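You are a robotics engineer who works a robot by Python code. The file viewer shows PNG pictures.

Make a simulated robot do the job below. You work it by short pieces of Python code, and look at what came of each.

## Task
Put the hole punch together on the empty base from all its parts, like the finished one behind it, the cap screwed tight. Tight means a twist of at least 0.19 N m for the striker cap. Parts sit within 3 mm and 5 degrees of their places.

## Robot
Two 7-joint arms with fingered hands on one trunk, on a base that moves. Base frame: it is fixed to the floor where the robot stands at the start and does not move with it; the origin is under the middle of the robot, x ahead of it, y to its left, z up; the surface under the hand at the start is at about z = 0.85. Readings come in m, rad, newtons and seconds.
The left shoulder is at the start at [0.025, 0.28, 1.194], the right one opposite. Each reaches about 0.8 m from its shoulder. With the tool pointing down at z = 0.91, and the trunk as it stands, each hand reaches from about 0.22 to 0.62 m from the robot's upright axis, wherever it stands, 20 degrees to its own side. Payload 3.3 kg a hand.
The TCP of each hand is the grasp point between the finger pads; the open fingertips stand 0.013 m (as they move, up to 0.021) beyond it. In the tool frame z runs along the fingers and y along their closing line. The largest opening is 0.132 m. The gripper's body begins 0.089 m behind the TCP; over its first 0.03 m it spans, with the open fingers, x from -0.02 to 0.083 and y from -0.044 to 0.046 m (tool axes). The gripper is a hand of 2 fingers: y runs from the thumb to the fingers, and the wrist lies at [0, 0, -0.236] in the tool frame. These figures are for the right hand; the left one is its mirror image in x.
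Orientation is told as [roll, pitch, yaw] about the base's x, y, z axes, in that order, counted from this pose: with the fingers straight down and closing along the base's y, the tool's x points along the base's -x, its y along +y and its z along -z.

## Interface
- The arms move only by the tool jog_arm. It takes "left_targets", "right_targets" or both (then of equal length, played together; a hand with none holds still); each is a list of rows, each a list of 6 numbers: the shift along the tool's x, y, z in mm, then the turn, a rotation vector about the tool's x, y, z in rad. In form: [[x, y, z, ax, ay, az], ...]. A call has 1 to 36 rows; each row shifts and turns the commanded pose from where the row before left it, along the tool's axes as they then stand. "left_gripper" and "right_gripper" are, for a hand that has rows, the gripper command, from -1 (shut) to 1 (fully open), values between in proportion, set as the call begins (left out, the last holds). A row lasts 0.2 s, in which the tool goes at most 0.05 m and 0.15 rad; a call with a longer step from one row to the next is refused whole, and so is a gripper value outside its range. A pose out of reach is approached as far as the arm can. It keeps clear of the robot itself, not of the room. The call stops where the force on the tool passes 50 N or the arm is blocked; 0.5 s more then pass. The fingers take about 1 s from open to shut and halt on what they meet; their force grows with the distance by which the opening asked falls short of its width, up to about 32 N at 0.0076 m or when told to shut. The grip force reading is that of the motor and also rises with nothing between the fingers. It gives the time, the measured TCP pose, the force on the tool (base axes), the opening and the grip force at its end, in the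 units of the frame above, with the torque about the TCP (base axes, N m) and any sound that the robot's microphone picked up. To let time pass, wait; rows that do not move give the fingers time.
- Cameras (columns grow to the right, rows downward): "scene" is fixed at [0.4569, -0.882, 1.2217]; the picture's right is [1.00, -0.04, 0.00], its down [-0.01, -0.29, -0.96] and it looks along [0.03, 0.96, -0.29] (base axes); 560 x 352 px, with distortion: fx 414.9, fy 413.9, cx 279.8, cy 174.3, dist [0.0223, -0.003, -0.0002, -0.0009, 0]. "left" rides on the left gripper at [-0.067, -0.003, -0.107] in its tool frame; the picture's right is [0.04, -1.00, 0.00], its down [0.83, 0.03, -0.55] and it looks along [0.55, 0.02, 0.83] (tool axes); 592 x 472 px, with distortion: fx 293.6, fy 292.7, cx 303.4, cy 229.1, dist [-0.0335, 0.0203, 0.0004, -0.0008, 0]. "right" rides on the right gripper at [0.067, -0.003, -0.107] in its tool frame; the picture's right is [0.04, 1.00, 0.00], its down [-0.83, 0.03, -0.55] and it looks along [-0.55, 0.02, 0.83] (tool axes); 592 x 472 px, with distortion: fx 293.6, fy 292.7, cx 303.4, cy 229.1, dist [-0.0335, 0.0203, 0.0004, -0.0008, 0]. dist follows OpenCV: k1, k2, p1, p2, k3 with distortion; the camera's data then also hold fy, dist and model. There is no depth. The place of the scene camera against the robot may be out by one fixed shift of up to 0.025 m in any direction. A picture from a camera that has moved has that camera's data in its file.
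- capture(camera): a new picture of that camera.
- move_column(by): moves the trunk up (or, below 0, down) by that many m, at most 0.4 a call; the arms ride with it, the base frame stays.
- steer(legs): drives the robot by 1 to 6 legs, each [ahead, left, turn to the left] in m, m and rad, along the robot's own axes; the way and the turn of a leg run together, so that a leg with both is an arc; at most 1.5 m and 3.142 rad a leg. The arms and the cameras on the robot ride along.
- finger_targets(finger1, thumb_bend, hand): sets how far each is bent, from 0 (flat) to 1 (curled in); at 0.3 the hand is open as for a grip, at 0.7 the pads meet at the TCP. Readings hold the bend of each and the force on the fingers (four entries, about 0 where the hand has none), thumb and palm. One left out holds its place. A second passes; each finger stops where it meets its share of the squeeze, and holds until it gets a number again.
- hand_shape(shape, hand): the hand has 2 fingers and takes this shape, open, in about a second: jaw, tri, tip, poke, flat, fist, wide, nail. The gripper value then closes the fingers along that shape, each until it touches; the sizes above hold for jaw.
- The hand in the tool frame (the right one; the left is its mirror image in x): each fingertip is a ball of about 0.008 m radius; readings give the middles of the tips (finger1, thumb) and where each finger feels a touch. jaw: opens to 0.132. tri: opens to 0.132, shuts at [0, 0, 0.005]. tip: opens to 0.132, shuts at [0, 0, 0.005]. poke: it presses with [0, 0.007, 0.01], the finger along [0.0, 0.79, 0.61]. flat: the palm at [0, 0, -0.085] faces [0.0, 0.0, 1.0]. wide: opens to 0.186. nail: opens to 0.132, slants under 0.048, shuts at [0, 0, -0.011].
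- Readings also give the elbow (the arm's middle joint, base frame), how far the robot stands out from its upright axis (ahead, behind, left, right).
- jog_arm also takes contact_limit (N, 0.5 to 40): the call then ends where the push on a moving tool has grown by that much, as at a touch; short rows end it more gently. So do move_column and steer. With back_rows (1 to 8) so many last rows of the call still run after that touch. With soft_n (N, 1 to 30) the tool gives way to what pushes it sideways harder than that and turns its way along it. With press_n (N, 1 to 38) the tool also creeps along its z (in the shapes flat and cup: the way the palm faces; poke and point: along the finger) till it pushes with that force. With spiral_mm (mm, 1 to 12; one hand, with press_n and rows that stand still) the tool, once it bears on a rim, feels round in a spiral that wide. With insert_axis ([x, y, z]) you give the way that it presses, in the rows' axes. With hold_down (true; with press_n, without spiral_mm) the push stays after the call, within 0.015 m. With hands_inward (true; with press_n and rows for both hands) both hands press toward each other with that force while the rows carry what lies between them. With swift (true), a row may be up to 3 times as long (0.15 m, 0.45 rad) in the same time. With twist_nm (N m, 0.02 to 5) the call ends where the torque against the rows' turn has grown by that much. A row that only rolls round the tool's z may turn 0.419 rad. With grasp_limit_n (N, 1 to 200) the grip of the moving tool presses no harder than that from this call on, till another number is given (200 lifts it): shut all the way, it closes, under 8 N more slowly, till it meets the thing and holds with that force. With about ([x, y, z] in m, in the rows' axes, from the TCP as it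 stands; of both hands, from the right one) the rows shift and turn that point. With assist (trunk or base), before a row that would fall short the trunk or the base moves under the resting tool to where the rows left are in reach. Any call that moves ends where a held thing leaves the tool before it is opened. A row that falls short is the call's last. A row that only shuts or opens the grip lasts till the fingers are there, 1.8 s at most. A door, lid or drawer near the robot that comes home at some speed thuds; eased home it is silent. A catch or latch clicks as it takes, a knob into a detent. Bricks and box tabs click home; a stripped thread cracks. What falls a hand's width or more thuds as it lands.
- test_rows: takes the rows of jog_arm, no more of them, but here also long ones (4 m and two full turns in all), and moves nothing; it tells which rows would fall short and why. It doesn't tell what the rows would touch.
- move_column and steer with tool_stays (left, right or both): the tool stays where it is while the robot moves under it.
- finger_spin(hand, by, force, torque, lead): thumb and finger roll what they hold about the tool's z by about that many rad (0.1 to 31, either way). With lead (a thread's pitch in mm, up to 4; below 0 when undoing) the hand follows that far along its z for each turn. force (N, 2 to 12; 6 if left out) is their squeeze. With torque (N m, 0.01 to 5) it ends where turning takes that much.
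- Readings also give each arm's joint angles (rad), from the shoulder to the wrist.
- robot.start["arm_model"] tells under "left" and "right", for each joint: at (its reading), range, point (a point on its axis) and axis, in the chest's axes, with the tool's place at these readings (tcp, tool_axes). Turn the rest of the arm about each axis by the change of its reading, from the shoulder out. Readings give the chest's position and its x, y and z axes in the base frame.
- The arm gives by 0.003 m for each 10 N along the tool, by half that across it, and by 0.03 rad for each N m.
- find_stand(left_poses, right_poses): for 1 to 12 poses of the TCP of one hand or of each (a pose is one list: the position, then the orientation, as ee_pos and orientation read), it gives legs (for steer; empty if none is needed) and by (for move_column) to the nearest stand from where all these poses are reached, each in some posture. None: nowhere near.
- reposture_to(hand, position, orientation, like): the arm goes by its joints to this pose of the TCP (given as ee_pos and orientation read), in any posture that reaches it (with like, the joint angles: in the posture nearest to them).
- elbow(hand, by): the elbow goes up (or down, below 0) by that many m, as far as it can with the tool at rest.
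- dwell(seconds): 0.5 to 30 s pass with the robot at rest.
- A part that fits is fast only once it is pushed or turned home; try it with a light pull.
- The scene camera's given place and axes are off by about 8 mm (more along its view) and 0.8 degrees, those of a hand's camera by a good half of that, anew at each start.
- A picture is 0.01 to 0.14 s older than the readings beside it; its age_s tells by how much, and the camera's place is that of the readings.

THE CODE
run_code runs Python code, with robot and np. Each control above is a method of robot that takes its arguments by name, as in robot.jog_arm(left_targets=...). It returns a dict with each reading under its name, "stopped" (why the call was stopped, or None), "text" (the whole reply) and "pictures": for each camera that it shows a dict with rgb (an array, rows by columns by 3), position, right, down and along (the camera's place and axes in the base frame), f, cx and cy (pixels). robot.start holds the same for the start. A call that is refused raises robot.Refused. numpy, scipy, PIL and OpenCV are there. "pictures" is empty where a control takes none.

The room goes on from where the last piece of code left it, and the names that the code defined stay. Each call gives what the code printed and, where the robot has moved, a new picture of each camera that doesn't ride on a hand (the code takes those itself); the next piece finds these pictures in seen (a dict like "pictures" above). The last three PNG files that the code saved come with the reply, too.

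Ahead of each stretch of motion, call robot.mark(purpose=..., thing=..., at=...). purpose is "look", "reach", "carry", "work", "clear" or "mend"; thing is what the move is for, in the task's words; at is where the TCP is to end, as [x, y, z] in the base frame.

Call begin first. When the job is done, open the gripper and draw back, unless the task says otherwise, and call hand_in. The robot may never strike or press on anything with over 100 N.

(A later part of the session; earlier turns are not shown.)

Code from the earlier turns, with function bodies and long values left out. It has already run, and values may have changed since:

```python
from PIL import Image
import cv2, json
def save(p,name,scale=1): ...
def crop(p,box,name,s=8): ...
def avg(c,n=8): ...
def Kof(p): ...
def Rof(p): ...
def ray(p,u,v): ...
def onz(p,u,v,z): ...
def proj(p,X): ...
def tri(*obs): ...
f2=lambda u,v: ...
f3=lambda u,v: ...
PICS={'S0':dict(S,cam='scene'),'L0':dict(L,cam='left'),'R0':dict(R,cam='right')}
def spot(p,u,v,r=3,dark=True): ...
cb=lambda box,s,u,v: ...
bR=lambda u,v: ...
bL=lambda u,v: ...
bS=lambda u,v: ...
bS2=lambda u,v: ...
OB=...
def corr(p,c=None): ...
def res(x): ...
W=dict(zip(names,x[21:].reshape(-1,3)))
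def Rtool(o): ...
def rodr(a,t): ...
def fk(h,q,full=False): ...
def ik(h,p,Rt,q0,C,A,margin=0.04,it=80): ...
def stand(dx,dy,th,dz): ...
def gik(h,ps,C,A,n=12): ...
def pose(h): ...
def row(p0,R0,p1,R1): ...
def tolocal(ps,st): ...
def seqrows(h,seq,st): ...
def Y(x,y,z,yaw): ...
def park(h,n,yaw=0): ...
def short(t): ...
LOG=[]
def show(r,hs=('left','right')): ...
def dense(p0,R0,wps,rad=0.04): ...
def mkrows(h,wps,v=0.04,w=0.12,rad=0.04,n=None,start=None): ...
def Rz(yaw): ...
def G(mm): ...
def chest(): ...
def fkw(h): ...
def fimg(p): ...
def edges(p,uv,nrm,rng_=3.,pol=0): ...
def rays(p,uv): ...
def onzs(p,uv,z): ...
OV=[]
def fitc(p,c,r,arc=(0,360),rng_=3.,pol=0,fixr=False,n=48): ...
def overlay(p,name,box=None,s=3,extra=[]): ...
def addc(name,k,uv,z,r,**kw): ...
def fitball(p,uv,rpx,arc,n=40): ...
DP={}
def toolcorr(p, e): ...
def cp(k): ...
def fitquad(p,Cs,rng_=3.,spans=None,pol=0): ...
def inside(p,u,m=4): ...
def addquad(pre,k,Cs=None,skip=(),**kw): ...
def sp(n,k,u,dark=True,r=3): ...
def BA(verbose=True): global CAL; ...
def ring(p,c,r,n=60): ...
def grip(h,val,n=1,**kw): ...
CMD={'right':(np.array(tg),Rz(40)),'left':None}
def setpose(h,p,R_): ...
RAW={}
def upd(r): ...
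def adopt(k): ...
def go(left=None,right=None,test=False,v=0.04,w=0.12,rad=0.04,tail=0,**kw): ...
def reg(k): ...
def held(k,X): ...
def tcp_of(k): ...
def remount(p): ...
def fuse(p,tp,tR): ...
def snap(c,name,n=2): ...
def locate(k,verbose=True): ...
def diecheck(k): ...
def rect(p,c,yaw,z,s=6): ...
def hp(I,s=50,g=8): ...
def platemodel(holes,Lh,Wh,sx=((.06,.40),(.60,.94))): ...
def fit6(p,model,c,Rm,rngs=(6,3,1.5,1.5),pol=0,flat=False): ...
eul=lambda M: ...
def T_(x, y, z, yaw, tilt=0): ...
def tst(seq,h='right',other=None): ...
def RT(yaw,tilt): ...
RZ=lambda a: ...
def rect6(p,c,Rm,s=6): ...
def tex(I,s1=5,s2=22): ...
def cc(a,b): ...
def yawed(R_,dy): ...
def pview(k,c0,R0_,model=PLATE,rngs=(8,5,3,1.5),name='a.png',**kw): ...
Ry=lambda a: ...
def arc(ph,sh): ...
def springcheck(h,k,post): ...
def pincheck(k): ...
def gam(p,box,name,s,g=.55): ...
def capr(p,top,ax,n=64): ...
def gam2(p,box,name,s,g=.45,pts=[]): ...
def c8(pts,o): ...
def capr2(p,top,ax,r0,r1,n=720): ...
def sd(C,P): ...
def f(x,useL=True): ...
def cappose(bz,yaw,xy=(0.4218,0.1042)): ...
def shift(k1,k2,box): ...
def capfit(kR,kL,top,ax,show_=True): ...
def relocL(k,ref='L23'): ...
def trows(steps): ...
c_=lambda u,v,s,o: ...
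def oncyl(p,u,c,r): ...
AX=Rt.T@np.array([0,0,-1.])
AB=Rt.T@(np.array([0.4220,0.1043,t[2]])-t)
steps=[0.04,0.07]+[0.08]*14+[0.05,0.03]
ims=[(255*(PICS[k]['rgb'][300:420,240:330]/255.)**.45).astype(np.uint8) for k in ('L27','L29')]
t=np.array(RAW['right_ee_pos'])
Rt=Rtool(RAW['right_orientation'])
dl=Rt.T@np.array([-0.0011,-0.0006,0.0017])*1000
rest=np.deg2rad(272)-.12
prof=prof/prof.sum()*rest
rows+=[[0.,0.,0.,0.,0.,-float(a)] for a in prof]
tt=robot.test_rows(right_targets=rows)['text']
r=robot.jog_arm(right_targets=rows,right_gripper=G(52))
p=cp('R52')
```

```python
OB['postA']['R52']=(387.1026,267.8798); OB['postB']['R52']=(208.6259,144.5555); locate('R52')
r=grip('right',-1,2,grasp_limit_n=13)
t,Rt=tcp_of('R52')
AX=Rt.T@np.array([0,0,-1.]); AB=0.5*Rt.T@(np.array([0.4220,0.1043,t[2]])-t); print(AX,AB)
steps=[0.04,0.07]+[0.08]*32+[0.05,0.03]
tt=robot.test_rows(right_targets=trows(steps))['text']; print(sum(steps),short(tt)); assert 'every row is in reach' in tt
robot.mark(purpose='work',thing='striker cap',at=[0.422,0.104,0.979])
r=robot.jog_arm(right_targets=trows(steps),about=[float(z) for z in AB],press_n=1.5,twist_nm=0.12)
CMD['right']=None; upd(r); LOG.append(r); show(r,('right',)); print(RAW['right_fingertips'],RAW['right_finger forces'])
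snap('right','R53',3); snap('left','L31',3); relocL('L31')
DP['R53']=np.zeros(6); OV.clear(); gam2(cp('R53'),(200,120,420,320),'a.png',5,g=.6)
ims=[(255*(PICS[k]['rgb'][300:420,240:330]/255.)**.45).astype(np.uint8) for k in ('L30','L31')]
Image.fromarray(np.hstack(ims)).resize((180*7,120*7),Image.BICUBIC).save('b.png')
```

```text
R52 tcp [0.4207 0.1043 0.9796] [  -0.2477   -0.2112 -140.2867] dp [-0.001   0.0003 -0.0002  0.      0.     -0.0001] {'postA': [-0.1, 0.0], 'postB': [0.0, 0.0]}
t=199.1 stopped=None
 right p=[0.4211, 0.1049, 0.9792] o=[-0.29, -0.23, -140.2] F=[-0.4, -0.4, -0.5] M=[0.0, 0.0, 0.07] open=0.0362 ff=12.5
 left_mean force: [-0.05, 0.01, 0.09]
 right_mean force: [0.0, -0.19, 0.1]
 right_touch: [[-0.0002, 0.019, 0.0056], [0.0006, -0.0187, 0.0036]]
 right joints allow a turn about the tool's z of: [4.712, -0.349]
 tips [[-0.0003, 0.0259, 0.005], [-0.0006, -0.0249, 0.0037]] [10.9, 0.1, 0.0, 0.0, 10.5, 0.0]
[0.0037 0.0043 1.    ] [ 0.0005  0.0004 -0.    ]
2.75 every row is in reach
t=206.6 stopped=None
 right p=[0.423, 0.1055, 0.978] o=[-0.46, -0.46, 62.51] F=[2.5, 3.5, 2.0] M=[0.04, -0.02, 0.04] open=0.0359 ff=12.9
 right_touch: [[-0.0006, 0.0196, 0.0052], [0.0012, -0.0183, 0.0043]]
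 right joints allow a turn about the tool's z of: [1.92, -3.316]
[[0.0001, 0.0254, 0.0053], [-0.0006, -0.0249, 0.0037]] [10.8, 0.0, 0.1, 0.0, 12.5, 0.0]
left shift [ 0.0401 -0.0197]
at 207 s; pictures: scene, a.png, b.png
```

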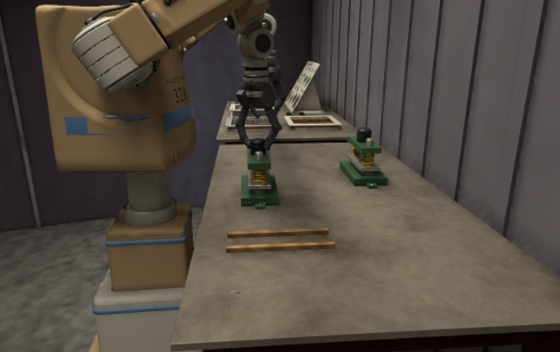

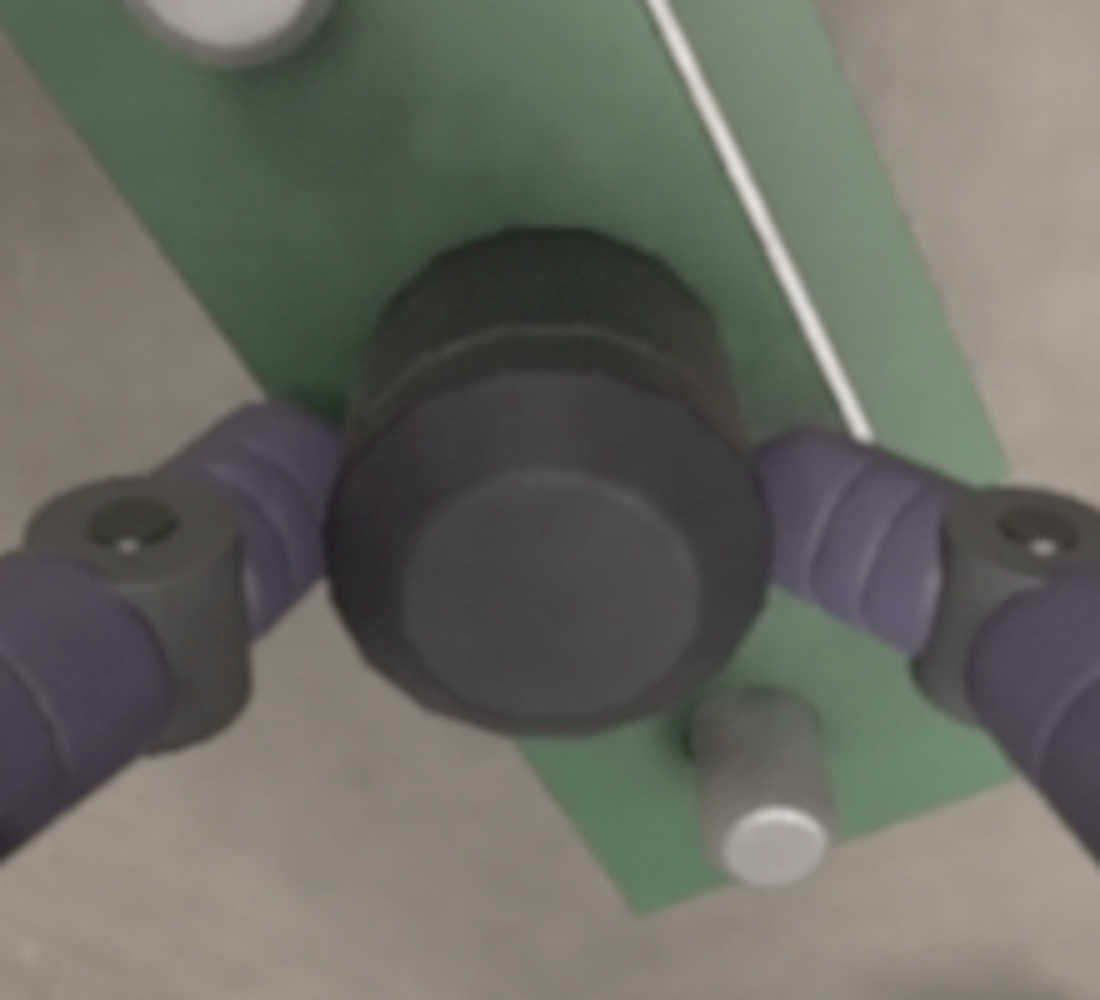

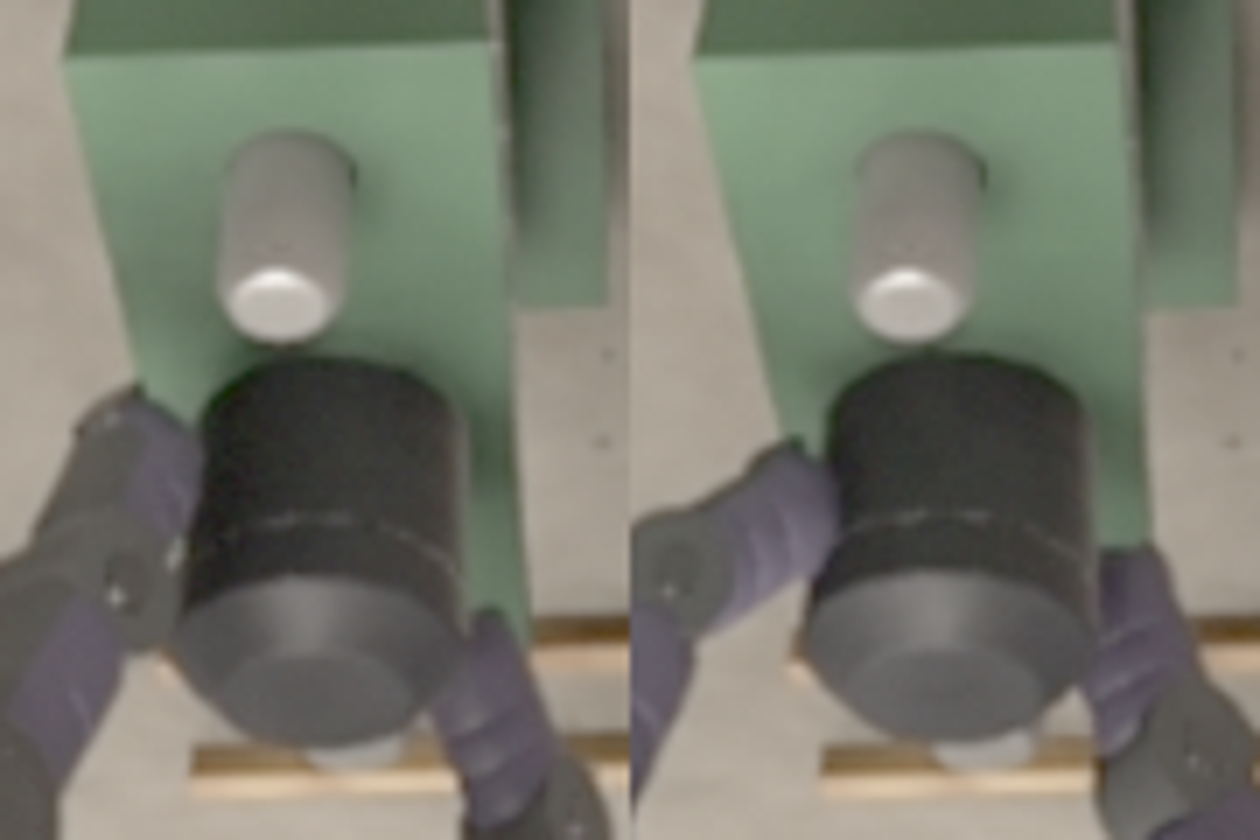

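```python
def edge_v(k,us,v0,v1,pol):
    g=cv2.cvtColor(PICS[k]['rgb'],cv2.COLOR_RGB2GRAY).astype(float); pr=g[v0:v1,us[0]:us[1]].mean(1); dv=np.diff(pr)*pol; i=np.argmax(dv); i=min(max(i,1),len(dv)-2)
    w=np.clip(dv[i-1:i+2],0,None); return v0+.5+(w*np.arange(i-1,i+2)).sum()/w.sum()
turn={'L24':0,'L25':2.96,'L26':5.81,'L27':5.81,'L28':10.44,'L29':11.75,'L30':11.75,'L31':14.5}
for k,a in turn.items():
    sh=edge_v(k,(282,288),377,392,1); be=edge_v(k,(262,300),302,314,1); pt=edge_v(k,(277,283),344,352,-1); rim=edge_v(k,(283,289),347,358,-1)
    print(k,'turns %.2f shoulder %.2f bar edge %.2f post %.2f  sh-bar %.2f rim-bar %.2f'%(a/6.283,sh,be,pt,sh-be,rim-be))
p=cp('L31'); print('px per mm',proj(p,[[.422,.124,.985],[.422,.124,.986]]))
print(proj(p,[[.422,.124,.9845],[.422,.124,.9545]]))
```

```text
L24 turns 0.00 shoulder 386.74 bar edge 306.81 post 347.87  sh-bar 79.93 rim-bar 41.09
L25 turns 0.47 shoulder 385.45 bar edge 306.69 post 347.72  sh-bar 78.76 rim-bar 41.27
L26 turns 0.92 shoulder 384.40 bar edge 306.74 post 347.76  sh-bar 77.66 rim-bar 41.30
L27 turns 0.92 shoulder 384.52 bar edge 306.74 post 347.71  sh-bar 77.77 rim-bar 41.16
L28 turns 1.66 shoulder 390.21 bar edge 306.55 post 347.73  sh-bar 83.66 rim-bar 41.25
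L29 turns 1.87 shoulder 382.44 bar edge 306.62 post 347.76  sh-bar 75.82 rim-bar 41.45
L30 turns 1.87 shoulder 382.43 bar edge 306.58 post 347.74  sh-bar 75.85 rim-bar 41.46
L31 turns 2.31 shoulder 381.53 bar edge 306.67 post 347.75  sh-bar 74.86 rim-bar 41.69
px per mm [[284.016  380.9109]
 [283.9562 382.0095]]
[[284.0458 380.3642]
 [285.6733 350.4321]]
at 207 s; pictures: none, as the robot has not moved
```

```python
steps=[0.04,0.07]+[0.09]*18+[0.07,0.04]
tt=robot.test_rows(right_targets=trows(steps))['text']; print(sum(steps),short(tt)); assert 'every row is in reach' in tt
r=robot.jog_arm(right_targets=trows(steps),about=[float(z) for z in AB],press_n=1.5,twist_nm=0.12)
CMD['right']=None; upd(r); LOG.append(r); show(r,('right',)); print(RAW['right_fingertips'],RAW['right_finger forces'])
snap('right','R54',3); snap('left','L32',3); relocL('L32')
DP['R54']=np.zeros(6); OV.clear(); gam2(cp('R54'),(200,120,420,320),'a.png',5,g=.6)
ims=[(255*(PICS[k]['rgb'][300:420,240:330]/255.)**.45).astype(np.uint8) for k in ('L31','L32')]
Image.fromarray(np.hstack(ims)).resize((180*7,120*7),Image.BICUBIC).save('b.png')
def hts(k): sh=edge_v(k,(282,288),377,386,1); be=edge_v(k,(262,300),302,314,1); print(k,'sh-bar %.2f'%(sh-be),'bar %.2f'%be)
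hts('L32')
```

```text
1.8399999999999999 every row is in reach
t=211.4 stopped=None
 right p=[0.4225, 0.1033, 0.9765] o=[-0.17, -0.52, -43.09] F=[1.7, -0.4, 1.2] M=[-0.01, -0.01, 0.02] open=0.0349 ff=12.9
 right_touch: [[-0.0016, 0.02, 0.005], [0.0008, -0.019, 0.0048]]
 right joints allow a turn about the tool's z of: [0.175, -5.061]
[[0.0001, 0.0254, 0.0053], [0.0005, -0.0234, 0.004]] [11.7, 0.0, 0.0, 0.0, 11.9, 0.1]
left shift [ 0.0097 -0.1491]
L32 sh-bar 73.99 bar 306.62
at 211 s; pictures: scene, a.png, b.png
```

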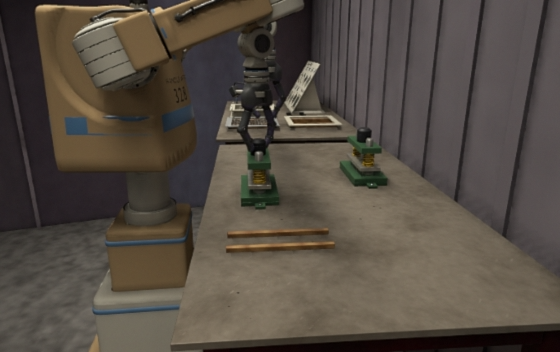

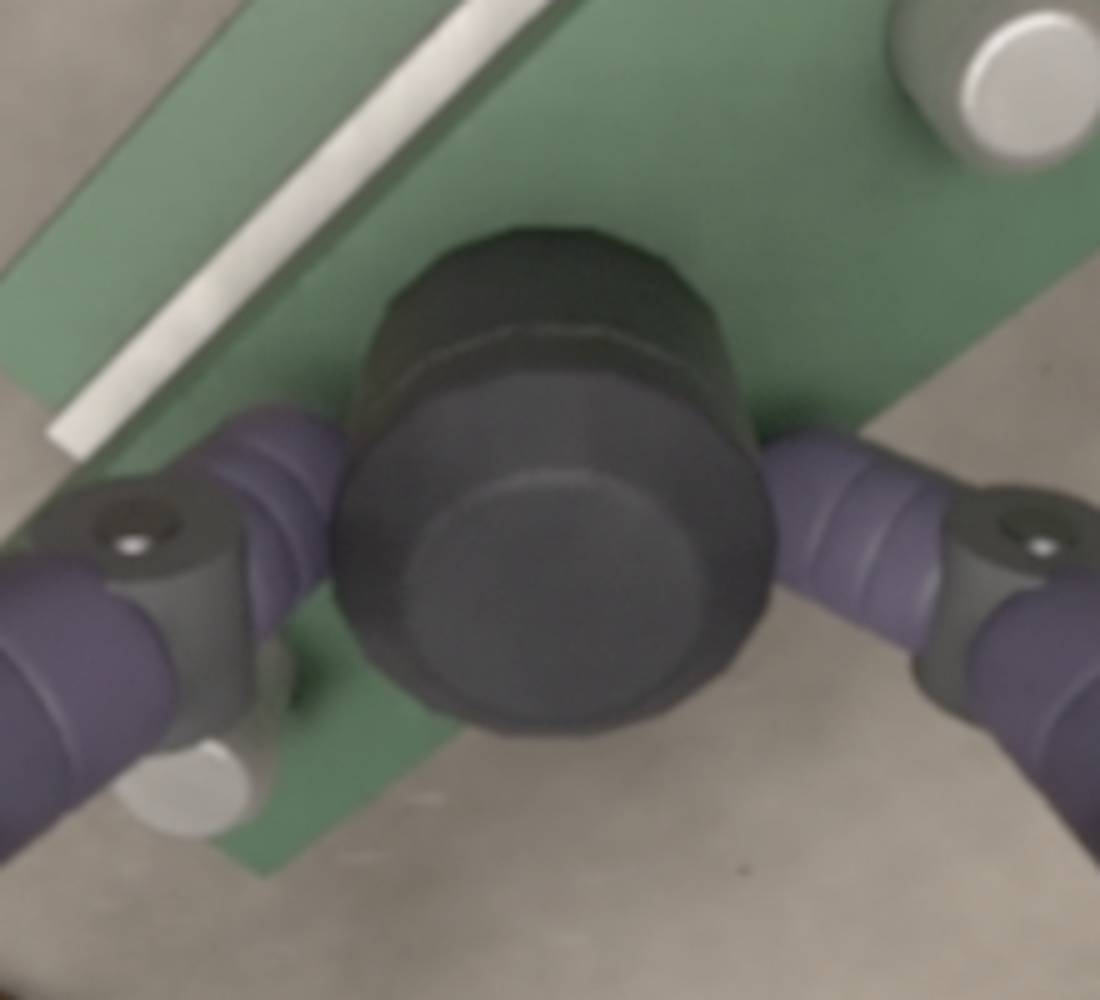

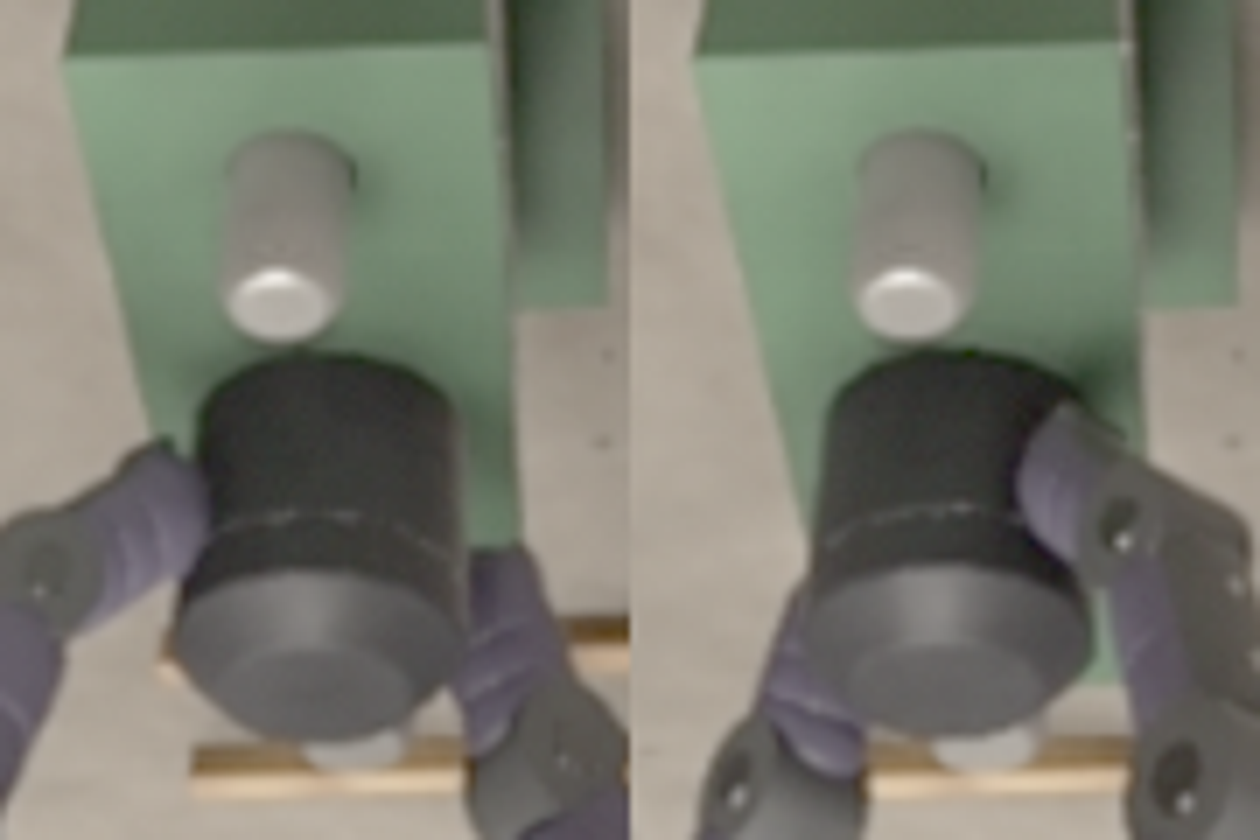

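```python
t=np.array(RAW['right_ee_pos']); Rt=Rtool(RAW['right_orientation'])
dl=Rt.T@np.array([0.0005,0.0006,0.0035])*1000
rows=[[0.]*6,[float(z) for z in dl]+[0.,0.,-0.12]]
rest=np.deg2rad(315)-.12; prof=np.array([.65]+[1]*12+[.8,.5,.25]); prof=prof/prof.sum()*rest; print(prof.max())
rows+=[[0.,0.,0.,0.,0.,-float(a)] for a in prof]
tt=robot.test_rows(right_targets=rows)['text']; print(short(tt))
assert 'every row is in reach' in tt and prof.max()<.419
robot.mark(purpose='reach',thing='striker cap',at=[0.422,0.1043,0.980])
r=robot.jog_arm(right_targets=rows,right_gripper=G(52))
CMD['right']=None; upd(r); LOG.append(r); show(r,('right',)); print(RAW['right_fingertips'],RAW['right_finger forces'])
snap('right','R55',3); snap('left','L33',3); relocL('L33'); hts('L33')
DP['R55']=np.zeros(6); p=cp('R55')
for n,r0 in (('postA',.0073),('postB',.0057)):
    c,rr,e,u=fitc(p,W[n],r0,pol=0,rng_=4); print(n,c,rr,e,u); OB[n]['R55']=tuple(u)
locate('R55'); gam2(cp('R55'),(200,60,420,320),'a.png',4,g=.6)
```

```text
0.3787174044916999
every row is in reach
t=216.0 stopped=None
 right p=[0.4224, 0.103, 0.9802] o=[0.11, -0.29, -88.12] F=[-0.8, 0.4, -0.4] M=[0.02, -0.02, 0.01] open=0.0529 ff=0.1
 right joints allow a turn about the tool's z of: [5.585, 0.0]
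[[0.0, 0.0339, 0.0048], [-0.0006, -0.0352, 0.0037]] [0.0, 0.0, 0.0, 0.1, 0.0, 0.1]
left shift [0.3682 0.1162]
L33 sh-bar 74.34 bar 306.79
postA [0.4258 0.0483 0.9712] 0.007213020965663856 0.19972718508410453 [307.5113 295.0333]
postB [0.4186 0.1589 0.9712] 0.0056826171464590906 0.13475719034413441 [310.9754  90.6986]
R55 tcp [0.4215 0.1034 0.979 ] [  0.0639  -0.2772 -88.1874] dp [-0.0003  0.0002 -0.001   0.0002  0.     -0.0011] {'postA': [-0.5, -0.1], 'postB': [0.2, 0.0]}
at 216 s; pictures: scene, a.png
```

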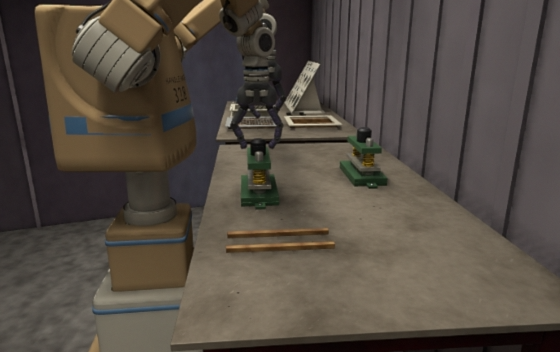

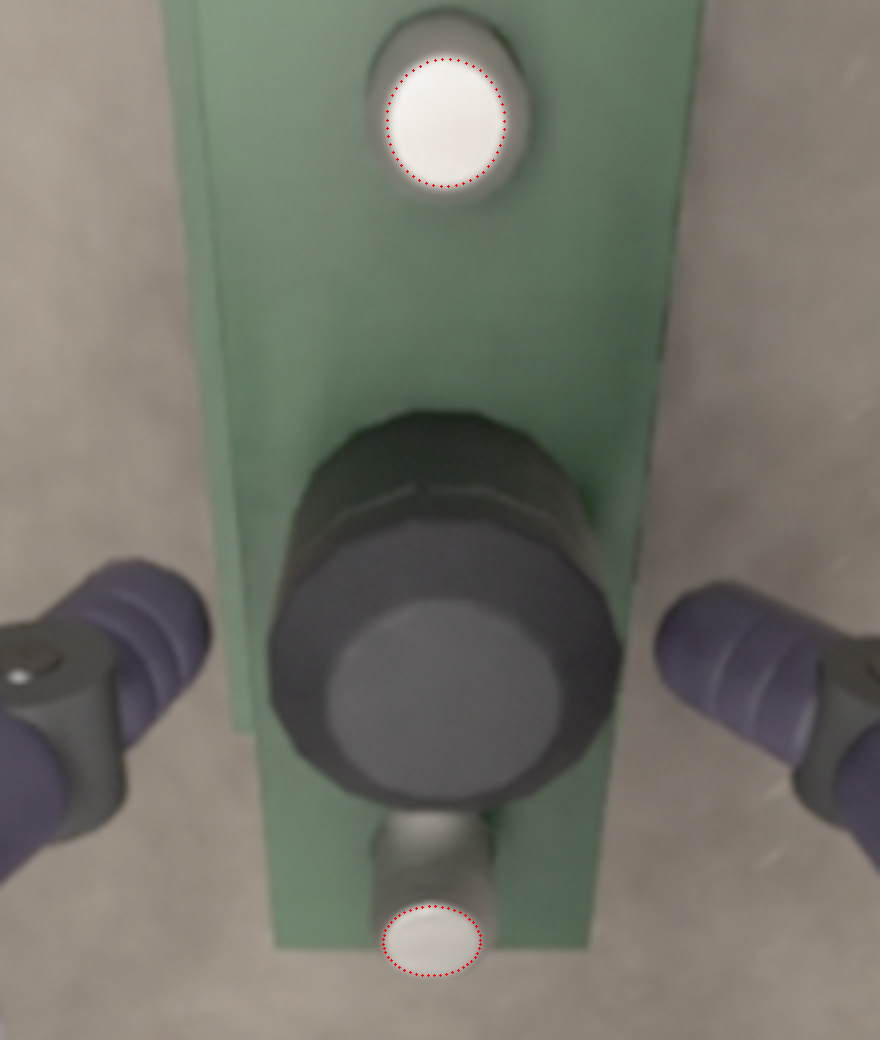

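```python
t,Rt=tcp_of('R55'); dl=Rt.T@np.array([0.0005,0.0008,0.0])*1000
r=robot.jog_arm(right_targets=[[float(z) for z in dl]+[0.,0.,0.],[0.]*6,[0.]*6],right_gripper=-1,grasp_limit_n=13); upd(r); show(r,('right',)); print(RAW['right_finger forces'])
AX=Rt.T@np.array([0,0,-1.]); AB=np.zeros(3)
steps=[0.04,0.07]+[0.09]*32+[0.06,0.03]
tt=robot.test_rows(right_targets=trows(steps))['text']; print(sum(steps),short(tt)); assert 'every row is in reach' in tt
robot.mark(purpose='work',thing='striker cap',at=[0.422,0.104,0.978])
r=robot.jog_arm(right_targets=trows(steps),press_n=1.5,twist_nm=0.12)
CMD['right']=None; upd(r); LOG.append(r); show(r,('right',)); print(RAW['right_fingertips'],RAW['right_finger forces'])
snap('right','R56',3); snap('left','L34',3); relocL('L34')
DP['R56']=np.zeros(6); OV.clear(); gam2(cp('R56'),(200,120,420,320),'a.png',5,g=.6)
ims=[(255*(PICS[k]['rgb'][300:420,240:330]/255.)**.45).astype(np.uint8) for k in ('L33','L34')]
Image.fromarray(np.hstack(ims)).resize((180*7,120*7),Image.BICUBIC).save('b.png'); hts('L34')
```

```text
t=217.5 stopped=None
 right p=[0.4238, 0.1043, 0.9798] o=[0.0, -0.46, -88.41] F=[-0.5, -0.4, -0.3] M=[0.02, 0.0, -0.04] open=0.0356 ff=12.9
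 left_mean force: [-0.45, -0.03, -0.28]
 right_mean force: [-0.36, 0.0, -0.14]
 right_touch: [[0.0008, 0.0201, 0.0047], [-0.0009, -0.0204, 0.0038]]
 right joints allow a turn about the tool's z of: [5.585, 0.0]
[11.4, 0.0, 0.0, 0.1, 11.7, 0.0]
3.08 every row is in reach
t=223.5 stopped=stopped in row 27 (right hand): the torque grew by the amount asked; the commanded pose is now the measured one
 right p=[0.4218, 0.1059, 0.9795] o=[0.23, -0.06, 142.72] F=[0.6, -1.5, 1.4] M=[0.02, -0.02, 0.01] open=0.035 ff=12.8
 right_touch: [[0.0015, 0.0196, 0.0038], [-0.0007, -0.0195, 0.0032]]
 right joints allow a turn about the tool's z of: [3.316, -2.094]
 stopped in row 27 (right hand): the torque grew by the amount asked; the commanded pose is now the measured one
[[-0.0001, 0.025, 0.0048], [0.0002, -0.0248, 0.0039]] [12.8, 0.0, 0.0, 0.0, 11.4, 0.1]
left shift [ 0.0921 -0.0843]
L34 sh-bar 73.10 bar 306.63
at 223 s; pictures: scene, a.png, b.png
```

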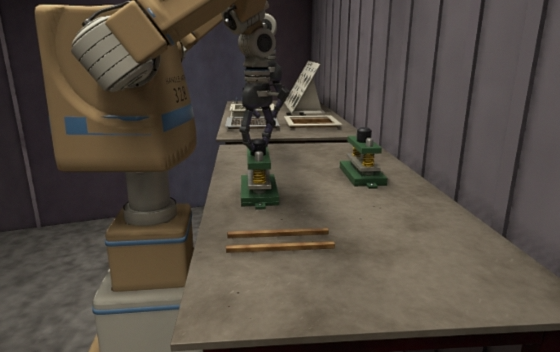

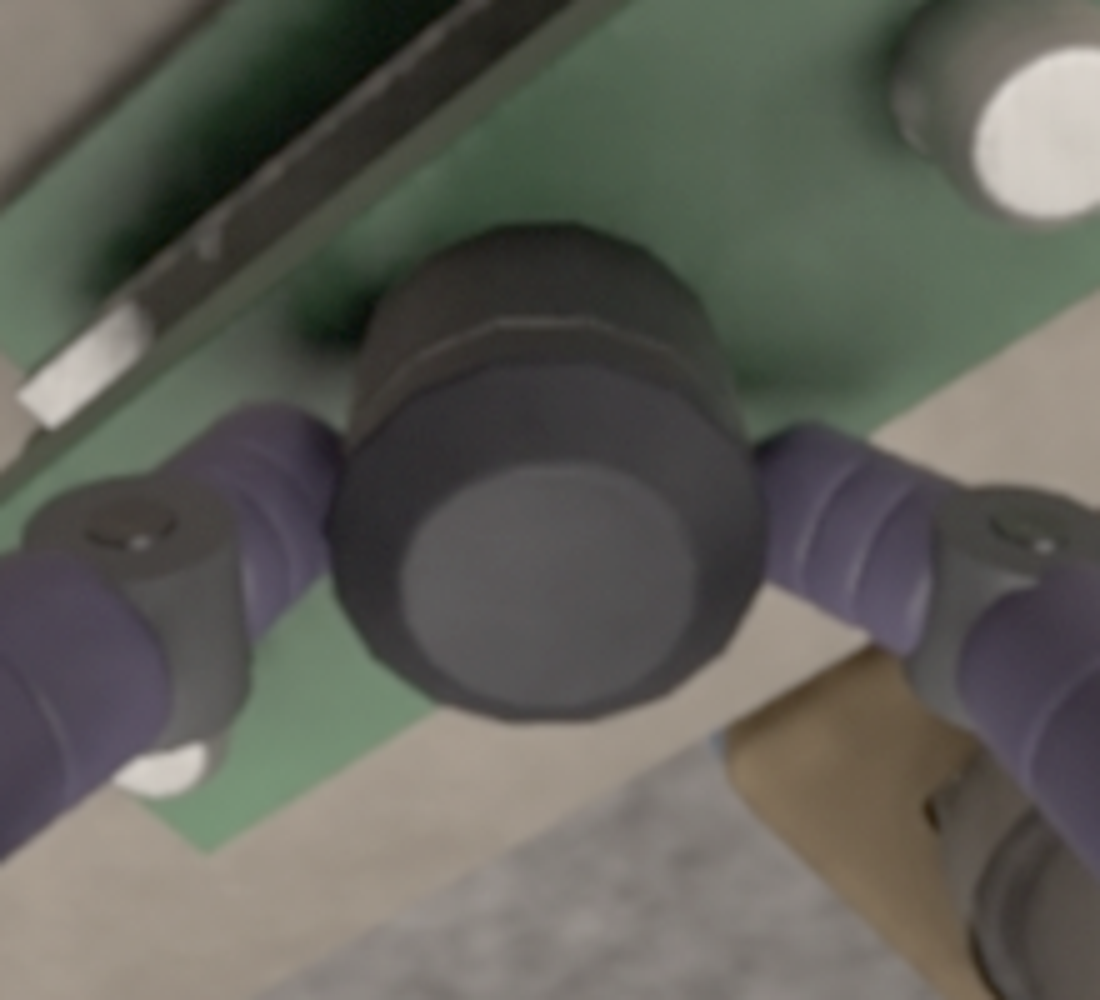

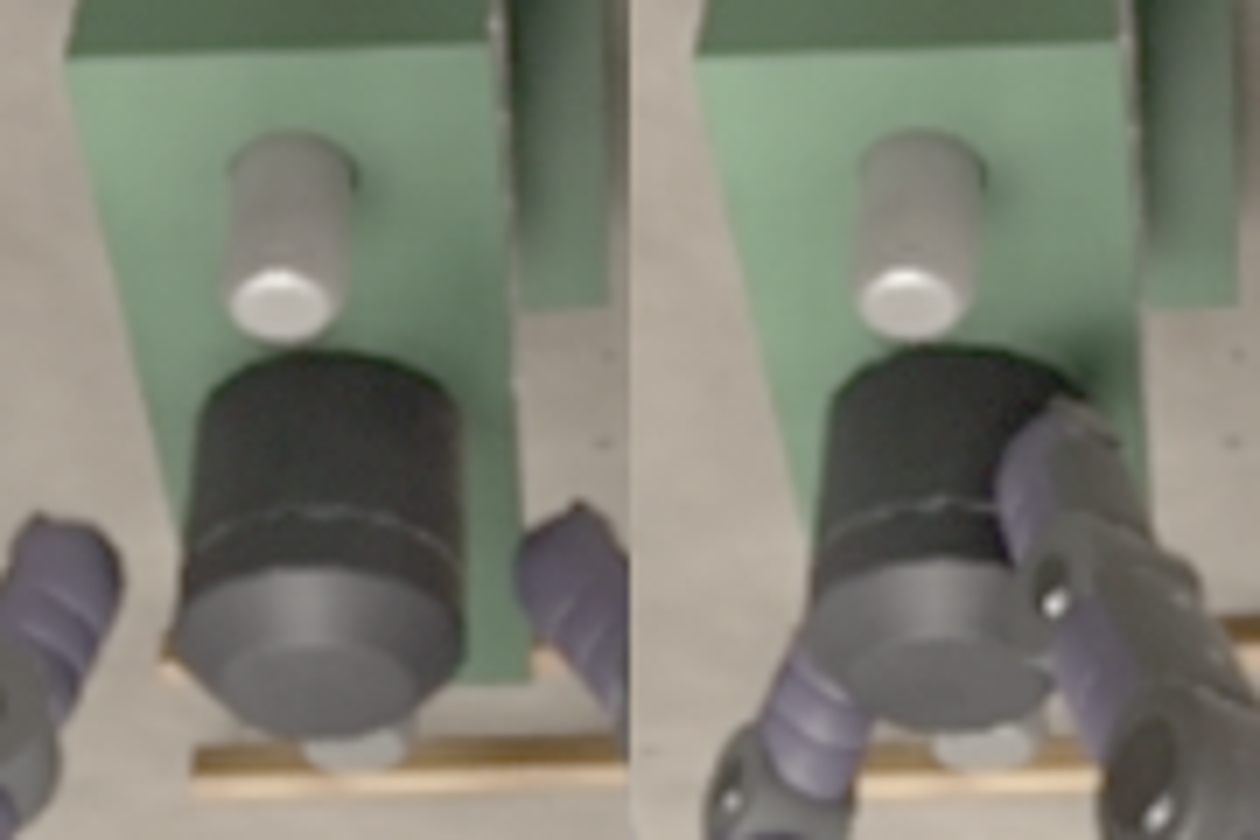

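```python
y0=RAW['right_orientation'][2]
steps=[0.0,0.0]+[0.014]*34
r=robot.jog_arm(right_targets=trows(steps),right_gripper=-1,grasp_limit_n=22,twist_nm=0.28)
CMD['right']=None; upd(r); LOG.append(r); show(r,('right',)); print(RAW['right_fingertips'],RAW['right_finger forces'],'turned',y0-RAW['right_orientation'][2])
snap('right','R57',3); snap('left','L35',3); relocL('L35')
DP['R57']=np.zeros(6); OV.clear(); gam2(cp('R57'),(200,120,420,320),'a.png',5,g=.6)
ims=[(255*(PICS[k]['rgb'][300:420,240:330]/255.)**.45).astype(np.uint8) for k in ('L34','L35')]
Image.fromarray(np.hstack(ims)).resize((180*7,120*7),Image.BICUBIC).save('b.png'); hts('L35')
```

```text
t=228.2 stopped=stopped in row 18 (right hand): the torque grew by the amount asked; the commanded pose is now the measured one
 right p=[0.4214, 0.1058, 0.9791] o=[0.46, -0.23, 132.18] F=[-0.1, -0.1, -0.3] M=[0.03, 0.0, 0.16] open=0.0336 ff=21.9
 right_touch: [[0.0005, 0.019, 0.0043], [-0.0012, -0.02, 0.0024]]
 right joints allow a turn about the tool's z of: [3.142, -2.269]
 stopped in row 18 (right hand): the torque grew by the amount asked; the commanded pose is now the measured one
[[-0.0006, 0.0241, 0.0048], [0.0002, -0.0248, 0.0039]] [20.7, 0.0, 0.0, 0.1, 20.0, 0.0] turned 0.18400000000000016
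left shift [ 0.0107 -0.1041]
L35 sh-bar 73.13 bar 306.63
at 228 s; pictures: scene, a.png, b.png
```

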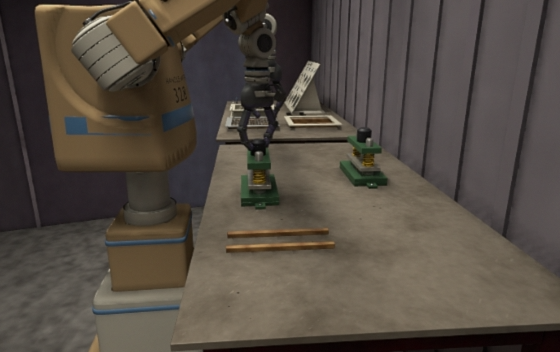

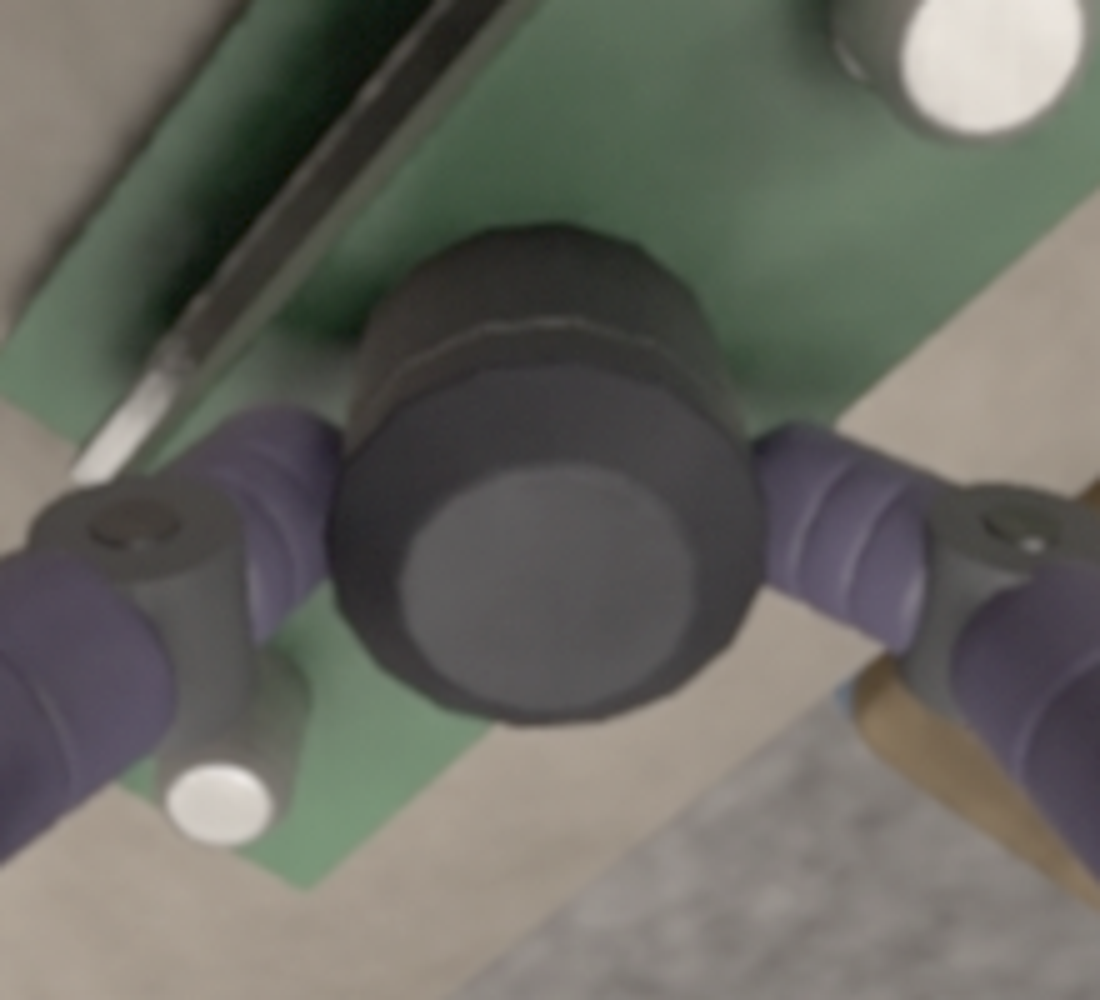

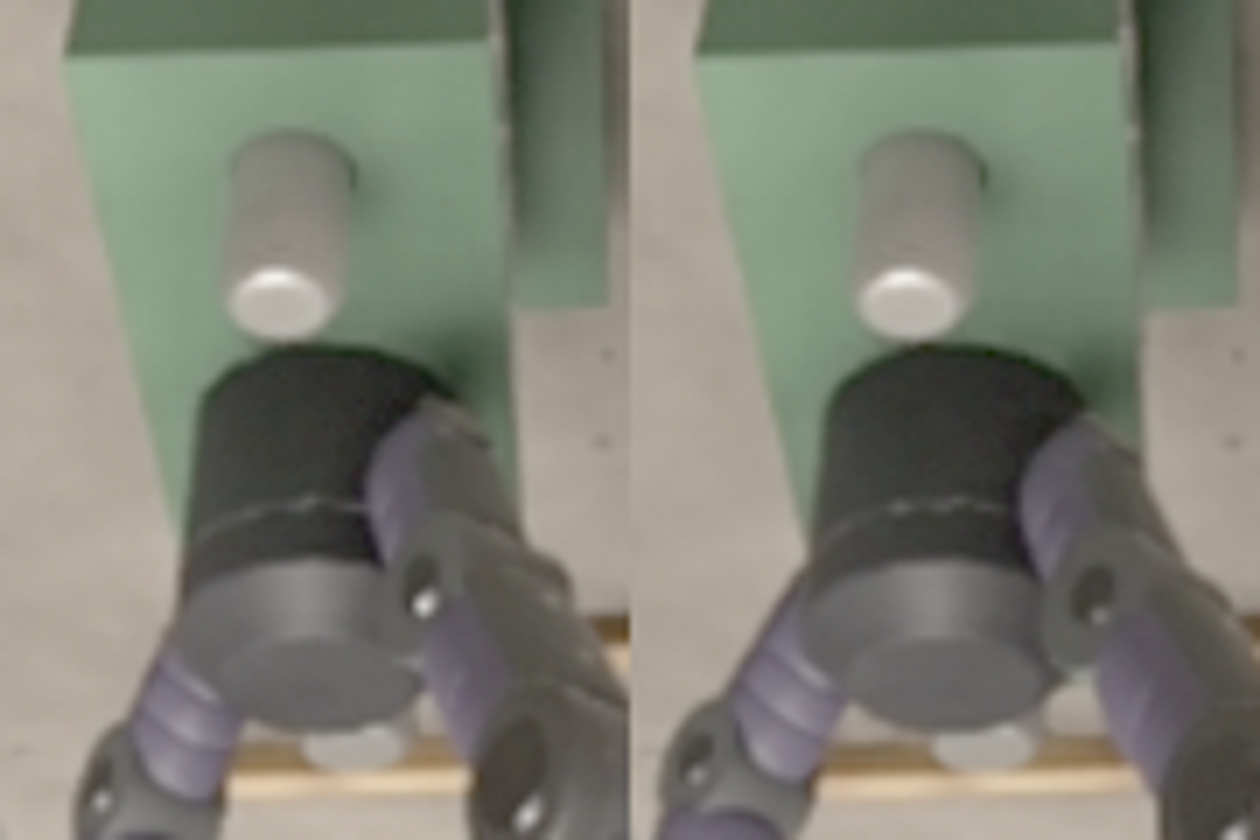

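```python
y0=RAW['right_orientation'][2]
r=robot.jog_arm(right_targets=trows([0.007,0.007,0.,0.]),twist_nm=0.17)
CMD['right']=None; upd(r); LOG.append(r); show(r,('right',)); print('turned',y0-RAW['right_orientation'][2])
ms=[r['right_moment'][2]]
for i in range(6):
    c=robot.capture(camera='right')
    if 'right_moment' in c: ms.append(c['right_moment'][2])
print(ms)
```

```text
t=229.0 stopped=None
 right p=[0.4214, 0.1058, 0.9791] o=[0.46, -0.11, 131.61] F=[0.9, -1.8, 1.6] M=[0.01, -0.03, 0.23] open=0.0336 ff=22.1
 left_mean force: [-0.19, -0.26, 0.69]
 right_mean force: [0.6, -0.68, 0.14]
 right_touch: [[0.0, 0.0195, 0.0033], [0.0003, -0.0194, 0.0021]]
 right joints allow a turn about the tool's z of: [3.142, -2.269]
turned 0.009999999999999787
[0.23]
at 229 s; pictures: scene
```

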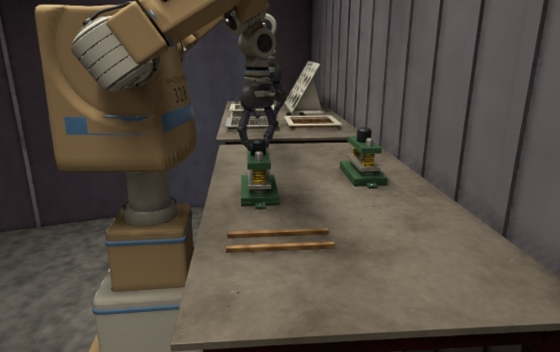

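```python
r=robot.dwell(seconds=0.5); upd(r); print('standing twist',r['right_moment'])
if r['right_moment'][2]>=0.195:
    t,Rt=pose('right')
    rows=[[0.,0.,-0.1,0.,0.,0.]]*2+mkrows('right',[(t+[0,0,0.055],Rt),(np.array([0.49,-0.01,1.075]),Rz(140))],v=0.03,w=0.1,rad=0.025)
    tt=robot.test_rows(right_targets=rows)['text']; print(len(rows),short(tt)); assert 'every row is in reach' in tt
    robot.mark(purpose='clear',thing='striker cap',at=[0.49,-0.01,1.075])
    r=robot.jog_arm(right_targets=rows,right_gripper=1,left_targets=[[0.]*6]*len(rows),left_gripper=1)
    CMD['right']=None; upd(r); LOG.append(r); show(r)
    snap('right','R58',4); snap('left','L36',4); snap('scene','S13',6); relocL('L36'); hts('L36')
    DP['R58']=np.zeros(6); OV.clear(); gam2(cp('R58'),None,'a.png',2,g=.6); gam2(cp('L36'),None,'b.png',2,g=.6); gam2(PICS['S13'],(225,115,395,215),'c.png',8,g=.6)
```

```text
standing twist [0.02, 0.0, 0.2]
11 every row is in reach
t=233.5 stopped=None
 left p=[0.4394, 0.3078, 1.0205] o=[0.0, -0.23, 92.76] F=[0.1, 0.1, 0.3] M=[0.0, -0.02, -0.01] open=0.131 ff=0.0
 right p=[0.4897, -0.0124, 1.0734] o=[-0.34, 0.0, 139.57] F=[-0.7, 0.5, -0.2] M=[0.01, 0.0, -0.01] open=0.1322 ff=0.1
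 left joints allow a turn about the tool's z of: [2.967, -2.967]
 right joints allow a turn about the tool's z of: [3.665, -2.443]
left shift [-0.0869 -0.4582]
L36 sh-bar 73.05 bar 306.26
at 233 s; pictures: scene, a.png, b.png, c.png
```

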